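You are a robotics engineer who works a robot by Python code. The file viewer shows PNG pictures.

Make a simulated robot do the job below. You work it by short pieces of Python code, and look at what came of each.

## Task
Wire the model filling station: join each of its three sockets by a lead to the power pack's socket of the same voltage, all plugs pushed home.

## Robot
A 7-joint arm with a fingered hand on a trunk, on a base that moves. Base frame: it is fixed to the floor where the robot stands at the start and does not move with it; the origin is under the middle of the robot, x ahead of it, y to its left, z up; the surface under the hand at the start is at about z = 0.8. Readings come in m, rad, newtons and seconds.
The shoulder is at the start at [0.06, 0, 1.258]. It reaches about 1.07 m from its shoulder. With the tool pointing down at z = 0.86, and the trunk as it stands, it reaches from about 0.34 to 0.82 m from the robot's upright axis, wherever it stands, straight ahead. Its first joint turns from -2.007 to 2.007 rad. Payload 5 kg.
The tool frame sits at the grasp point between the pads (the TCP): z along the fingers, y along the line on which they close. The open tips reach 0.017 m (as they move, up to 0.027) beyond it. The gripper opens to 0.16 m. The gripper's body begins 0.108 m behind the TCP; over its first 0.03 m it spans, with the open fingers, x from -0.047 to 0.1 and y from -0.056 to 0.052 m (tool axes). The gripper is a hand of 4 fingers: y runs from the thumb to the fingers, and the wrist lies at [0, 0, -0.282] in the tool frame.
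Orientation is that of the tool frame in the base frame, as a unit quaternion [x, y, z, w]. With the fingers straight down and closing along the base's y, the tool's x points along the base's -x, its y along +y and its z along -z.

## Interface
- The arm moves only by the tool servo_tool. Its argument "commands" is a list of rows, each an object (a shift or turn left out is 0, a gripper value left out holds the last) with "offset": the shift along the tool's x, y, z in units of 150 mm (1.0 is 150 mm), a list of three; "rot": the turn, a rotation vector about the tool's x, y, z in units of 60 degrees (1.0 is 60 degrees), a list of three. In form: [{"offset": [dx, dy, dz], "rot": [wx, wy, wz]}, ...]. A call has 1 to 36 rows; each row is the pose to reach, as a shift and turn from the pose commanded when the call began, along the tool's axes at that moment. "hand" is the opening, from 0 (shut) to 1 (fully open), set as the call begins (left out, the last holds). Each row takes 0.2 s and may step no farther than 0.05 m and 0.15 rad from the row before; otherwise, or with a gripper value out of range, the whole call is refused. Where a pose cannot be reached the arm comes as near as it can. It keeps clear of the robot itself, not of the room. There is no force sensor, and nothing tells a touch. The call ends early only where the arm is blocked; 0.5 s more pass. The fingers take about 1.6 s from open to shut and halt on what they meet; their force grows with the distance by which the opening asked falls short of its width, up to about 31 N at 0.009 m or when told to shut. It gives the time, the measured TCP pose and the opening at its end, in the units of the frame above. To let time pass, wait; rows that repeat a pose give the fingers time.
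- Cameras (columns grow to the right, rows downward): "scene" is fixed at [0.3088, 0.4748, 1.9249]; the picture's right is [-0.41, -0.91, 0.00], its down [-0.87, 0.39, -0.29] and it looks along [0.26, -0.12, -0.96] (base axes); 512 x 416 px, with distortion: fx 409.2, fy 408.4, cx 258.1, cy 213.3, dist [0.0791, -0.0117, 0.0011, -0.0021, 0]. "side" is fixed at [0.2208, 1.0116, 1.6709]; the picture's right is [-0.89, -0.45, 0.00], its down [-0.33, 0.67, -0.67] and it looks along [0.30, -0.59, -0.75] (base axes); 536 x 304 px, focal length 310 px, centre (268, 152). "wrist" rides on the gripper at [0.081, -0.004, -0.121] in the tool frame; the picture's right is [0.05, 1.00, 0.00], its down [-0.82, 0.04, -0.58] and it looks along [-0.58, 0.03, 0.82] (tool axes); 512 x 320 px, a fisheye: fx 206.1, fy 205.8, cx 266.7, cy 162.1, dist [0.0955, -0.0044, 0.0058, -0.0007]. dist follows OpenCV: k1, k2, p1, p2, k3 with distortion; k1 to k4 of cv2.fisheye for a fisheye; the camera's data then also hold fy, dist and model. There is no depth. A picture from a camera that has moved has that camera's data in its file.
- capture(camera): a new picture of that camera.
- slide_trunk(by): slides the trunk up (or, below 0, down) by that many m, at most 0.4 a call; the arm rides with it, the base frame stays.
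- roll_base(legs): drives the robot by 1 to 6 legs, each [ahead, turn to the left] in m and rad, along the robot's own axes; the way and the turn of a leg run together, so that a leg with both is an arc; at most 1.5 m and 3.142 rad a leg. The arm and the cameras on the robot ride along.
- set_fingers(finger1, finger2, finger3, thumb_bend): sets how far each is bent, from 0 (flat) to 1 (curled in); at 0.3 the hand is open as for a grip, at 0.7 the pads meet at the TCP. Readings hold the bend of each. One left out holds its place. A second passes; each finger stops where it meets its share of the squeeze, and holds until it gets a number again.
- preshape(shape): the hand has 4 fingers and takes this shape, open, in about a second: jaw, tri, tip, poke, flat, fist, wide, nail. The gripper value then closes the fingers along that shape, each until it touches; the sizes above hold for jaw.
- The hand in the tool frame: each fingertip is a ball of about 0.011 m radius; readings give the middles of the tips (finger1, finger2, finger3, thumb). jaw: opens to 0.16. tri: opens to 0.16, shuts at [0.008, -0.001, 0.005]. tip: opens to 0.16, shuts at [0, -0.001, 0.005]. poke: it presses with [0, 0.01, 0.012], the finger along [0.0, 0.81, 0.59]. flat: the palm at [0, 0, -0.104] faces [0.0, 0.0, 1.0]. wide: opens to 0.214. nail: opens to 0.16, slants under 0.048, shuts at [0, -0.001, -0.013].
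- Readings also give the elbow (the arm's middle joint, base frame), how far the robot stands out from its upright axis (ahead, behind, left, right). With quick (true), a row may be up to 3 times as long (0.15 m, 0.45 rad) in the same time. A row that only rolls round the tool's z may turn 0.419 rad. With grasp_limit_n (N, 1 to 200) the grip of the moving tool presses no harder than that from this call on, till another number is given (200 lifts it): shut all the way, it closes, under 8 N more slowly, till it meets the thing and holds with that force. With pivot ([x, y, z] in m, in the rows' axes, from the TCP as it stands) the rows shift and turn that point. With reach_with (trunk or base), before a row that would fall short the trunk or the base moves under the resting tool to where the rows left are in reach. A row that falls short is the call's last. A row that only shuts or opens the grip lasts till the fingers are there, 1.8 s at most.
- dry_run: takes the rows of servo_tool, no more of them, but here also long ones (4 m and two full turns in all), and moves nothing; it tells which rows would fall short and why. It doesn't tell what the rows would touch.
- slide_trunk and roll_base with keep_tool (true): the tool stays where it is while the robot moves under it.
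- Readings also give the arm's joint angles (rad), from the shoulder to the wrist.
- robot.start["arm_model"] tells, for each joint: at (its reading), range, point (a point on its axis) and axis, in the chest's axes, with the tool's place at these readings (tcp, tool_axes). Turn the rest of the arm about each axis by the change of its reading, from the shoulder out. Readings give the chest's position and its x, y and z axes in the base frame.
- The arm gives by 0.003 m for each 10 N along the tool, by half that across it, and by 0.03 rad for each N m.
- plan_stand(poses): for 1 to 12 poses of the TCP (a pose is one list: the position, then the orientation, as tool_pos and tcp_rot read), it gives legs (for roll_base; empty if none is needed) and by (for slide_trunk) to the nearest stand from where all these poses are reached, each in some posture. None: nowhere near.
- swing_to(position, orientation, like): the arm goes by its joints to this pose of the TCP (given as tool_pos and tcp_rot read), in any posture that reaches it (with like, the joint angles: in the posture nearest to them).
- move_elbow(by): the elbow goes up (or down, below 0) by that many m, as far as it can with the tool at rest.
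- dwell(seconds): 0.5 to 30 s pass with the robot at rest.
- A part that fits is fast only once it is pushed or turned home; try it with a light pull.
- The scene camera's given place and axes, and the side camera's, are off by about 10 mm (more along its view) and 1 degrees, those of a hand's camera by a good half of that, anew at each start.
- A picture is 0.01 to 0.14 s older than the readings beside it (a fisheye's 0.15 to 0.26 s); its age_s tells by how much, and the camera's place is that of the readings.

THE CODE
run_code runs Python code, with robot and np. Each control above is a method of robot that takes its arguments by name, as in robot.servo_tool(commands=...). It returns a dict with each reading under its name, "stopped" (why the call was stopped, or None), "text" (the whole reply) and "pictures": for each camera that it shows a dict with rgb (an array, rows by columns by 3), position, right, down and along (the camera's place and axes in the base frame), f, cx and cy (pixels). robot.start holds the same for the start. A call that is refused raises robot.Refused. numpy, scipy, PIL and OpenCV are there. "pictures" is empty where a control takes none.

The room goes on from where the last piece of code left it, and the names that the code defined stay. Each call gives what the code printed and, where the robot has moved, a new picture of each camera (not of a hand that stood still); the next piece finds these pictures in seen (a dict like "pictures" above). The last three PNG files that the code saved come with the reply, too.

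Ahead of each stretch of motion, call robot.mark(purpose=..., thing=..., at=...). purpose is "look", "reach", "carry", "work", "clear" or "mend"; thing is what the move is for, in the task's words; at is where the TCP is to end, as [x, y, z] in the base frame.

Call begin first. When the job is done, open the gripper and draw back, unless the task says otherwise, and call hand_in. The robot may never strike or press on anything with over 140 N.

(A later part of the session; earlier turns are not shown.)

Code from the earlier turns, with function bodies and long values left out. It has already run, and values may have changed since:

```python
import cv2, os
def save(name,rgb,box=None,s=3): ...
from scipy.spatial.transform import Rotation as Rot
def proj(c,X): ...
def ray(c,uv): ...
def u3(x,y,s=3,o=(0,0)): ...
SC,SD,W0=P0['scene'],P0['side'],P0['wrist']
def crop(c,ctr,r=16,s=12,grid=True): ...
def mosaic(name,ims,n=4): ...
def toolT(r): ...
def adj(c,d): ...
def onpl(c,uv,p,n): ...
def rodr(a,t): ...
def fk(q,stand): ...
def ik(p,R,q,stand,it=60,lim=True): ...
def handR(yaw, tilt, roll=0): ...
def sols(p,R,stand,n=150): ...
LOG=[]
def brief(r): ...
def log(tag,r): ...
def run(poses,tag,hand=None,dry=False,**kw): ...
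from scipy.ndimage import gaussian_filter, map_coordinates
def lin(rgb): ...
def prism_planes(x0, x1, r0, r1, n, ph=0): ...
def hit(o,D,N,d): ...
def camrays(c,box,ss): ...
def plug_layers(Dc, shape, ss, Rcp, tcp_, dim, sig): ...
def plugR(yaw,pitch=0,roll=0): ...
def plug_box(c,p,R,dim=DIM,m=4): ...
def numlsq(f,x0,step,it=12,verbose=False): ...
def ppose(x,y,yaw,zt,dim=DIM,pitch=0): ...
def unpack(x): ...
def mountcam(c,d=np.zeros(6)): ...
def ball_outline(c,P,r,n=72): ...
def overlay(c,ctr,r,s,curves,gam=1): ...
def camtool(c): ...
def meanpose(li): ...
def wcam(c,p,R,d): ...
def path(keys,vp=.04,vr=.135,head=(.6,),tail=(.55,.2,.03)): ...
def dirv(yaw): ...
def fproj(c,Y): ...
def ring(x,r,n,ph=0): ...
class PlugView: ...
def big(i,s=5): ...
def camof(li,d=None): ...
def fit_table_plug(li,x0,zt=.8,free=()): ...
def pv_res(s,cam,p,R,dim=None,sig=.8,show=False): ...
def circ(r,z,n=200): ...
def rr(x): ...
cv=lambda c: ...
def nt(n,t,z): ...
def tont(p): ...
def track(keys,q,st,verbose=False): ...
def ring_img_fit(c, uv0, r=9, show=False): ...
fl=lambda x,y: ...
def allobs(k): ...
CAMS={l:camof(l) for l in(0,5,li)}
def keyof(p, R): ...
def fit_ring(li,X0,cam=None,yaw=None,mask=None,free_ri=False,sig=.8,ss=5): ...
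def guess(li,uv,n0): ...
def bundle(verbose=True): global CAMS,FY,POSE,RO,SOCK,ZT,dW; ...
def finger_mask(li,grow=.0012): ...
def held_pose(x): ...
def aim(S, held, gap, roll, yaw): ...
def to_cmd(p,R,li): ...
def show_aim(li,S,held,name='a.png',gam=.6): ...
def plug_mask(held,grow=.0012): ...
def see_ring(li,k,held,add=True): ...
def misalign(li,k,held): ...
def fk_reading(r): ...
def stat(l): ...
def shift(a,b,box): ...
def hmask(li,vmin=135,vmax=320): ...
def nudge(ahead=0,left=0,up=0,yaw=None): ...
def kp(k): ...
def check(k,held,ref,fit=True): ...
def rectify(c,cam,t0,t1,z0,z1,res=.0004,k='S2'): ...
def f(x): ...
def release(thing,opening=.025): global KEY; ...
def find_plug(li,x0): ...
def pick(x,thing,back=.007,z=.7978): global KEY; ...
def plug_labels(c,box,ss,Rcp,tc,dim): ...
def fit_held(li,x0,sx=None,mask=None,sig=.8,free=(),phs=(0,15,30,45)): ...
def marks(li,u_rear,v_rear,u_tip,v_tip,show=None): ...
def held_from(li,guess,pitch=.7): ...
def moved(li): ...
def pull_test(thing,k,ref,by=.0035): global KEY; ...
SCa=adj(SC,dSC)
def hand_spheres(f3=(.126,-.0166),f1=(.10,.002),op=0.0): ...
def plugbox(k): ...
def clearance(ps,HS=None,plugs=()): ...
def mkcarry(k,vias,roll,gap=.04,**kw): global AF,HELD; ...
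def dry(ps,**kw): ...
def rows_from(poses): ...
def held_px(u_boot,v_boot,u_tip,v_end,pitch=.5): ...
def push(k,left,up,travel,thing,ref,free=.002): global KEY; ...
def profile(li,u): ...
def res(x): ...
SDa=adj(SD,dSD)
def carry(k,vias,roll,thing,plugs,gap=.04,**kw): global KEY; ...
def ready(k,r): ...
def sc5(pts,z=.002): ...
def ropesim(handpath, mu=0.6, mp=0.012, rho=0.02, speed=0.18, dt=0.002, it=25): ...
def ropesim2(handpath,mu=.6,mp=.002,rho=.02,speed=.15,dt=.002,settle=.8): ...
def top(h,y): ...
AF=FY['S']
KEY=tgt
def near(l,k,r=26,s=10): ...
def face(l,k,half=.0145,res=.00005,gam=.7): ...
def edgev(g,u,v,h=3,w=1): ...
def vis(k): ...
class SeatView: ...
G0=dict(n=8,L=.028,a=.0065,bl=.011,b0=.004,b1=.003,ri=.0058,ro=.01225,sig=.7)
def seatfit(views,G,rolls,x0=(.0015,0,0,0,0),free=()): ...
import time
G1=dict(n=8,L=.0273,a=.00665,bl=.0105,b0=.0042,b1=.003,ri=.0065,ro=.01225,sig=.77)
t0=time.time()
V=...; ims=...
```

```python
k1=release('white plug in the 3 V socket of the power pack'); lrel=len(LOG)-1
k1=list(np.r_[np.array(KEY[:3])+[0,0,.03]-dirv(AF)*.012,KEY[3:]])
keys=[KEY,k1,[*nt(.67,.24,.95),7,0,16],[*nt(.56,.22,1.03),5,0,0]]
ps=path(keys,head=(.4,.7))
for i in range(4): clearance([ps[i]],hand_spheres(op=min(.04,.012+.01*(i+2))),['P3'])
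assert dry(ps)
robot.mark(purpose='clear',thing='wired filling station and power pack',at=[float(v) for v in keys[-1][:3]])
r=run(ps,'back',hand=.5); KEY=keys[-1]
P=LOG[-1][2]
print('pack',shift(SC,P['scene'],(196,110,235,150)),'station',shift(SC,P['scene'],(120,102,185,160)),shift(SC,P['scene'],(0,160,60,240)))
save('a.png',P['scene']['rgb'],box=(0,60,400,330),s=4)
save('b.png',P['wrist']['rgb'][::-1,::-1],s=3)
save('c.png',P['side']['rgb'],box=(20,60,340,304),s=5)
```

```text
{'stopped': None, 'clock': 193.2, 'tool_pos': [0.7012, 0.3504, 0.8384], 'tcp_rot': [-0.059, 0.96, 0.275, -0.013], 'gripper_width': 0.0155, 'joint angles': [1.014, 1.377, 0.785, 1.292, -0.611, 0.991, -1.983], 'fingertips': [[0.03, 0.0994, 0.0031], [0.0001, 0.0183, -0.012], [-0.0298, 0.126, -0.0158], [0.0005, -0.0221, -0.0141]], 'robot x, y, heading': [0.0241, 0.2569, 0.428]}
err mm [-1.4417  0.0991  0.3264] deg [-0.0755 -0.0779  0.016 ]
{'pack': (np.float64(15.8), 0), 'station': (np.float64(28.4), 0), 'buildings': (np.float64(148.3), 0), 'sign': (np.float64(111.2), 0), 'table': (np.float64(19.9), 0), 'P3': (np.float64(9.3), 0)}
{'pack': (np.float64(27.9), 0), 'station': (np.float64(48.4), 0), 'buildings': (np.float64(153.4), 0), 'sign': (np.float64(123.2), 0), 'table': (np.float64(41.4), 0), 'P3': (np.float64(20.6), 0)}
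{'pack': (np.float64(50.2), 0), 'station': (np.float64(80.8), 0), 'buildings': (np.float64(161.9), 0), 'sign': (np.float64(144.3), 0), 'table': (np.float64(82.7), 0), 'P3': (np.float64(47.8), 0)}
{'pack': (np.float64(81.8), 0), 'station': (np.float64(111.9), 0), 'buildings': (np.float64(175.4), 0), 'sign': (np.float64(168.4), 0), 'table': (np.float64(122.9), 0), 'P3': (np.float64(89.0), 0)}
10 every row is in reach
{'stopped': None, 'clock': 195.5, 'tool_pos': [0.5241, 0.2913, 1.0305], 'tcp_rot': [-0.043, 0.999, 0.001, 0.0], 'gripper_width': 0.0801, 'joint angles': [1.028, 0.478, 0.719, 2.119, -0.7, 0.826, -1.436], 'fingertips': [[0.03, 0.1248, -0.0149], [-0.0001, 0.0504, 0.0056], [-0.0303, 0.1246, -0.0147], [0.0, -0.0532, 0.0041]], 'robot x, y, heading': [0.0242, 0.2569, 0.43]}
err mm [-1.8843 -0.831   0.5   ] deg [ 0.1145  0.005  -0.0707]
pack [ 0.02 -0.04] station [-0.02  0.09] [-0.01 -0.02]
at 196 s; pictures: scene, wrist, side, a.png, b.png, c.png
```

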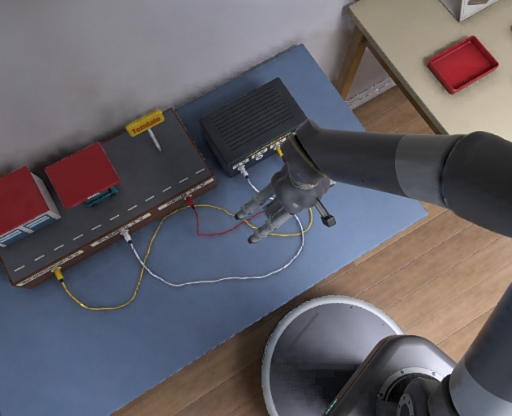

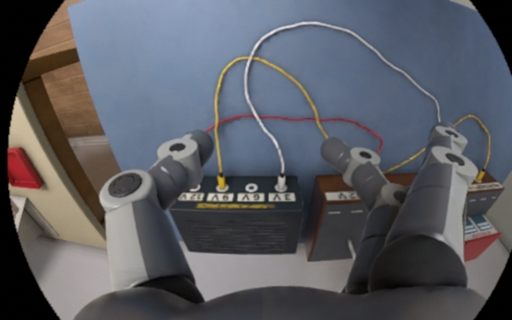

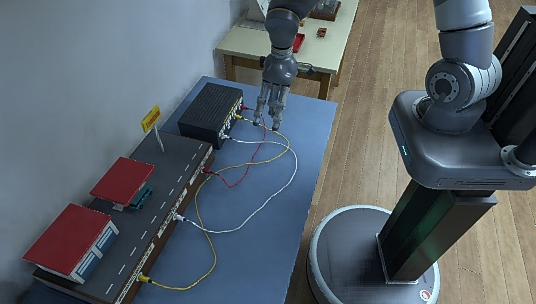

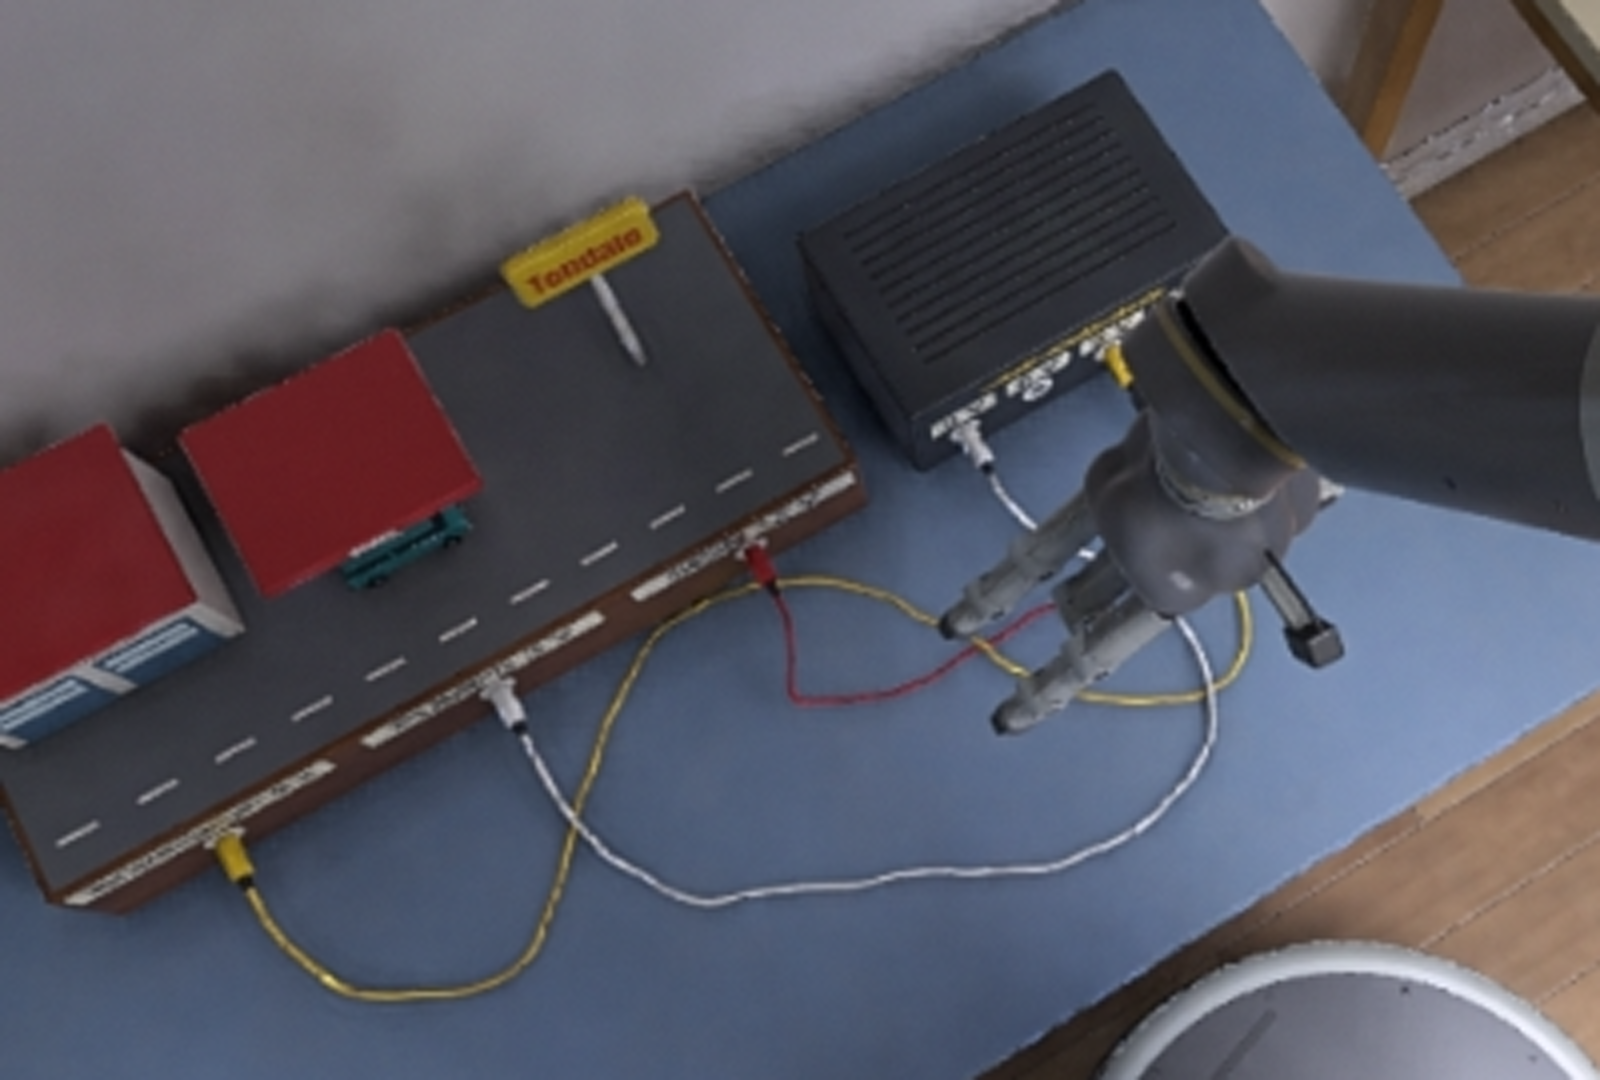

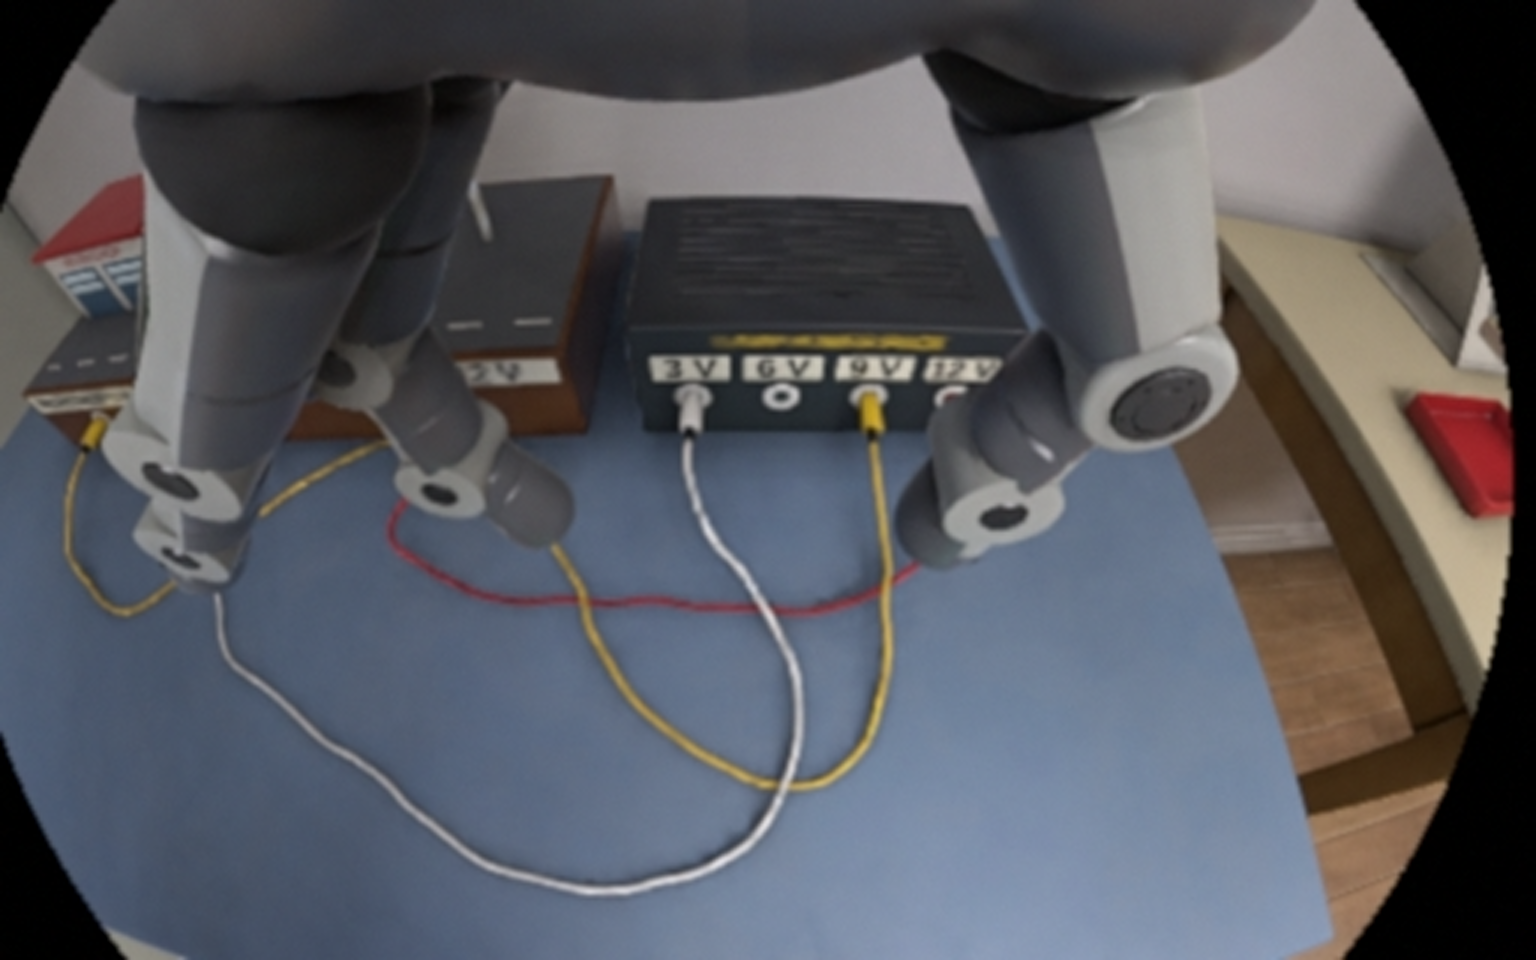

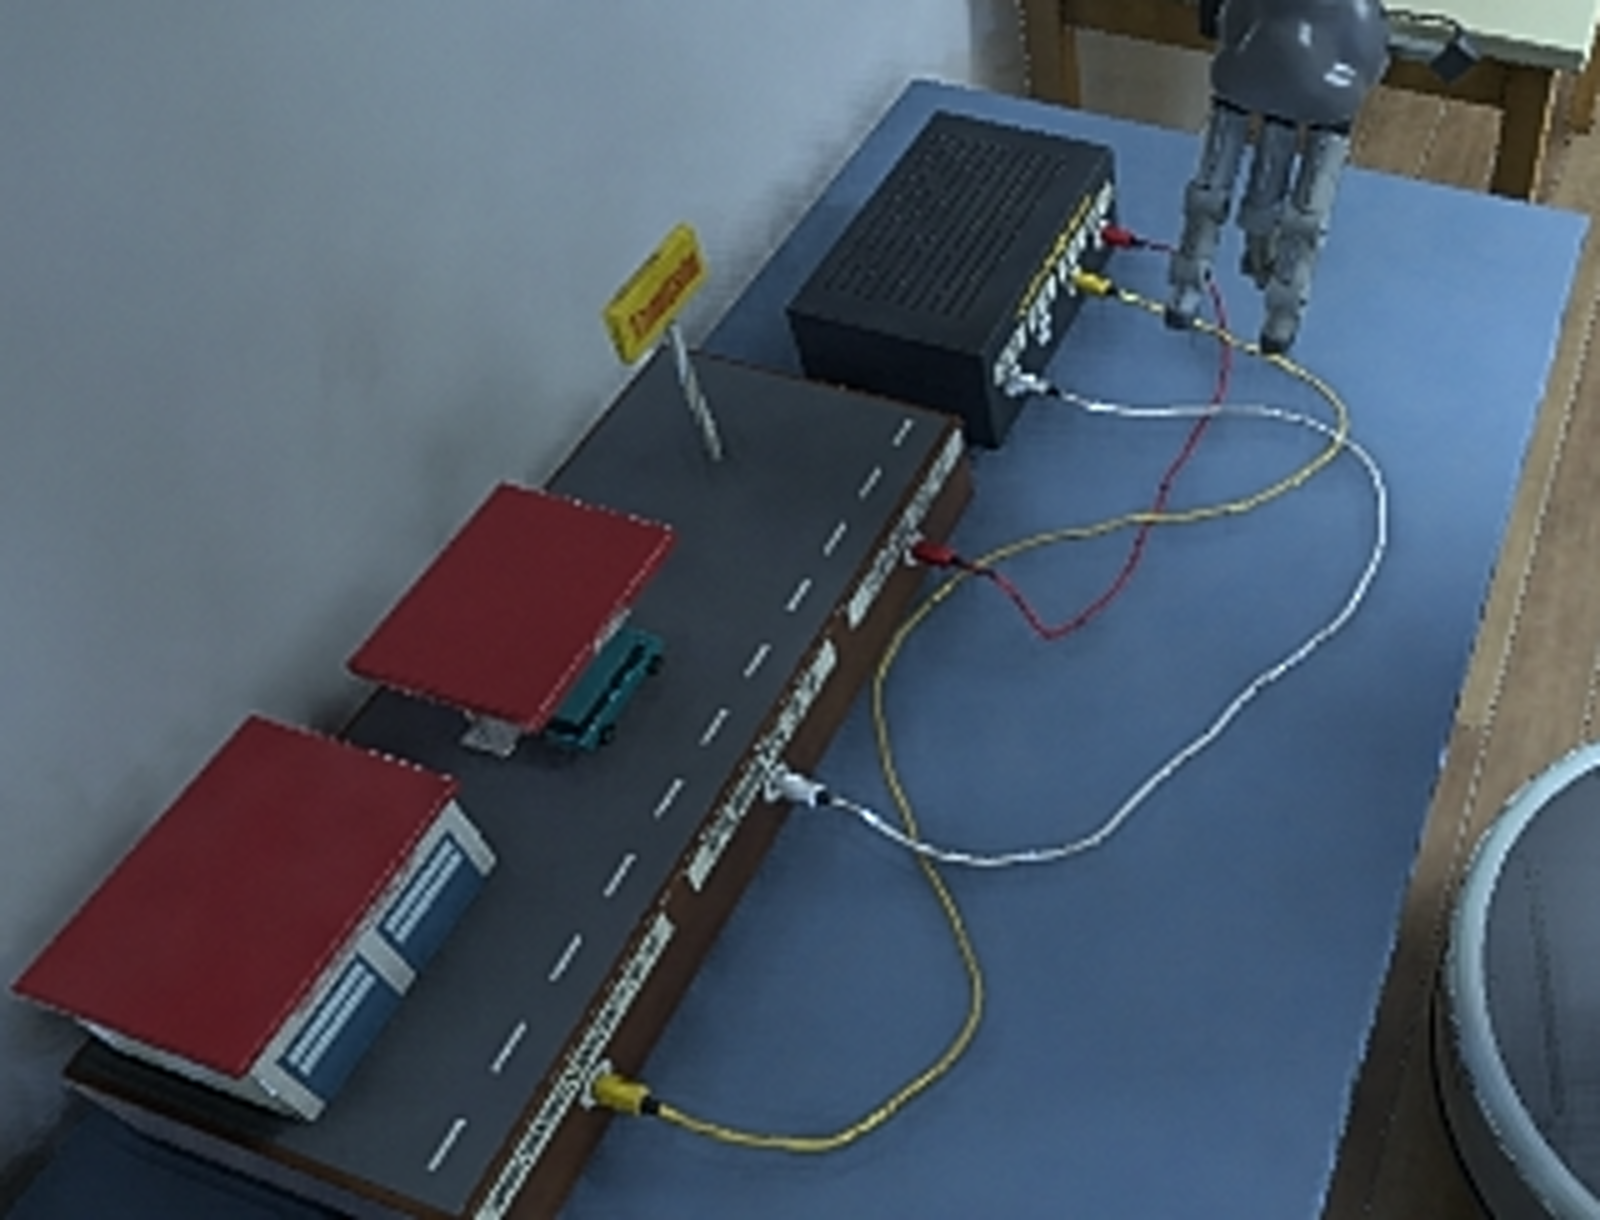

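```python
mosaic('a.png',[cv2.resize(np.ascontiguousarray(LOG[l][2]['wrist']['rgb'][::-1,::-1][10:170,110:390]),None,fx=3,fy=3,interpolation=cv2.INTER_CUBIC) for l in (12,47,70,len(LOG)-1)],2)
now=LOG[-1][2]
for k,l,cam,C in(('S3',41,'scene',SCa),('S1',55,'scene',SCa),('S2',77,'scene',SCa),('P3',67,'side',SDa),('P4',67,'side',SDa)):
    u,v=proj(C,SOCK[k]-dirv(7.7)*.02)[0].round().astype(int); print(k,shift(LOG[l][2][cam],now[cam],(u-6,v-6,u+7,v+7)))
mosaic('b.png',[overlay(LOG[lrel][2]['wrist'],(265,177),22,10,[],.6)],1)
```

```text
S3 [ 0.23 -0.06]
S1 [-0.16  0.05]
S2 [-0.03 -0.07]
P3 [-0.04 -0.06]
P4 [-0.02 -0.02]
at 196 s; pictures: a.png, b.png
```

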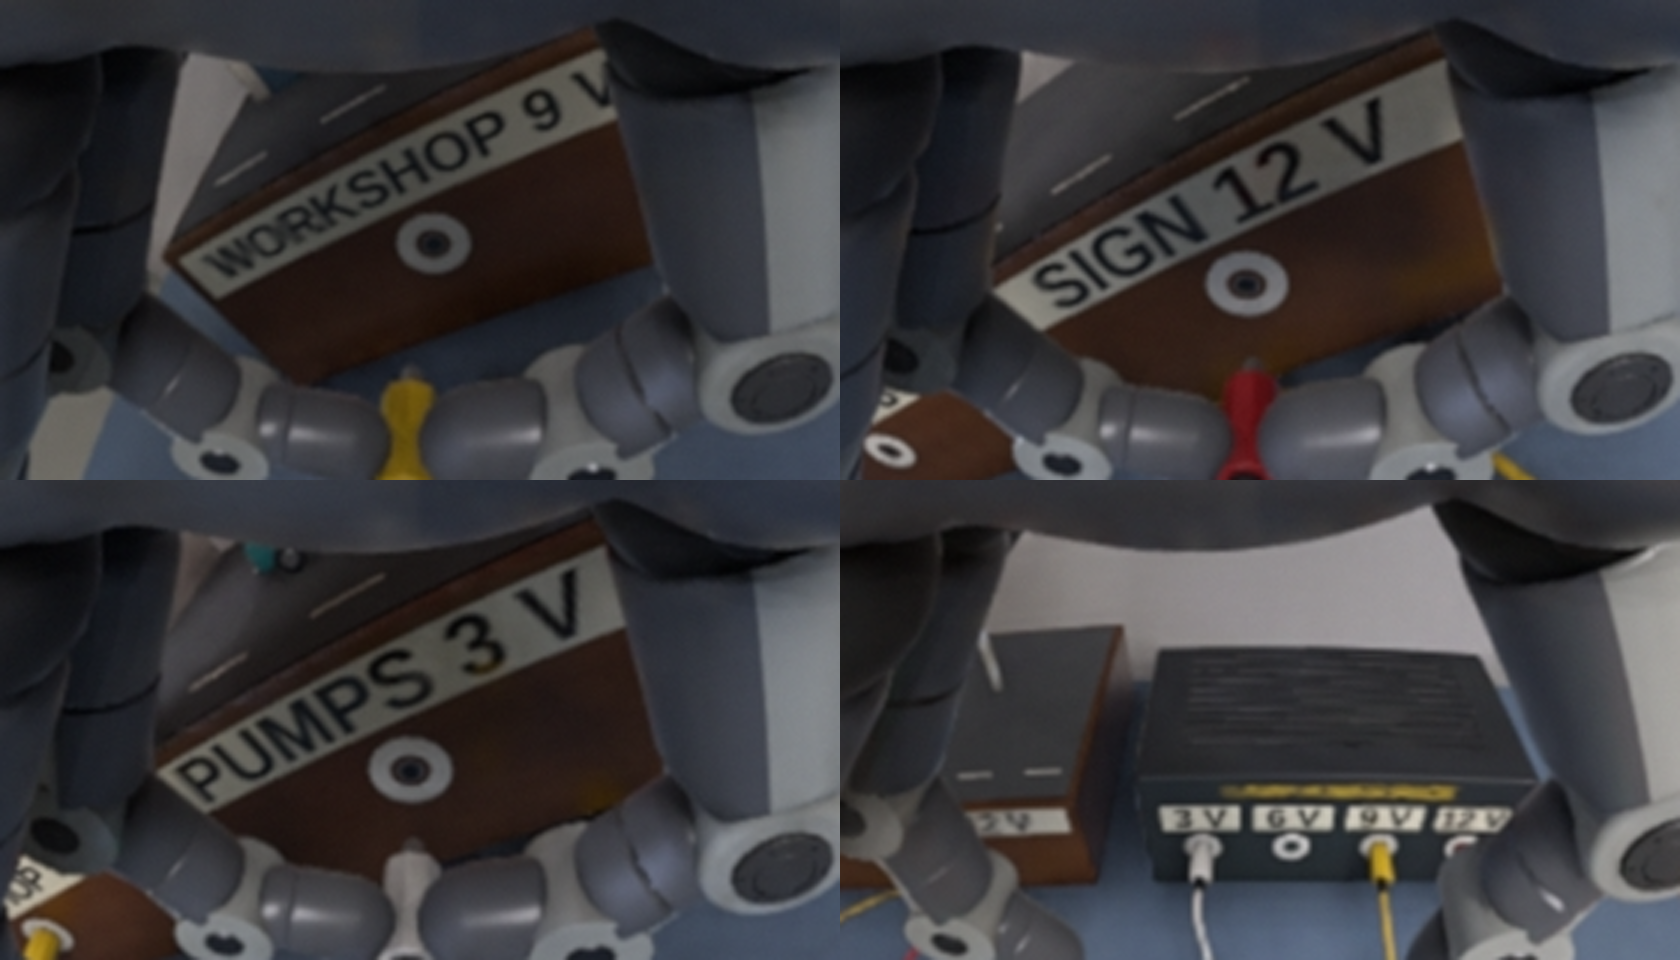

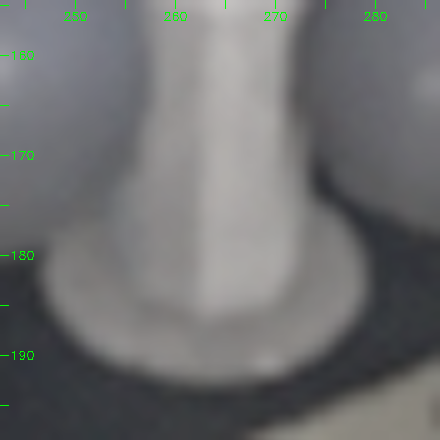

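Request:
hand_in()

```text
Handed in.
```

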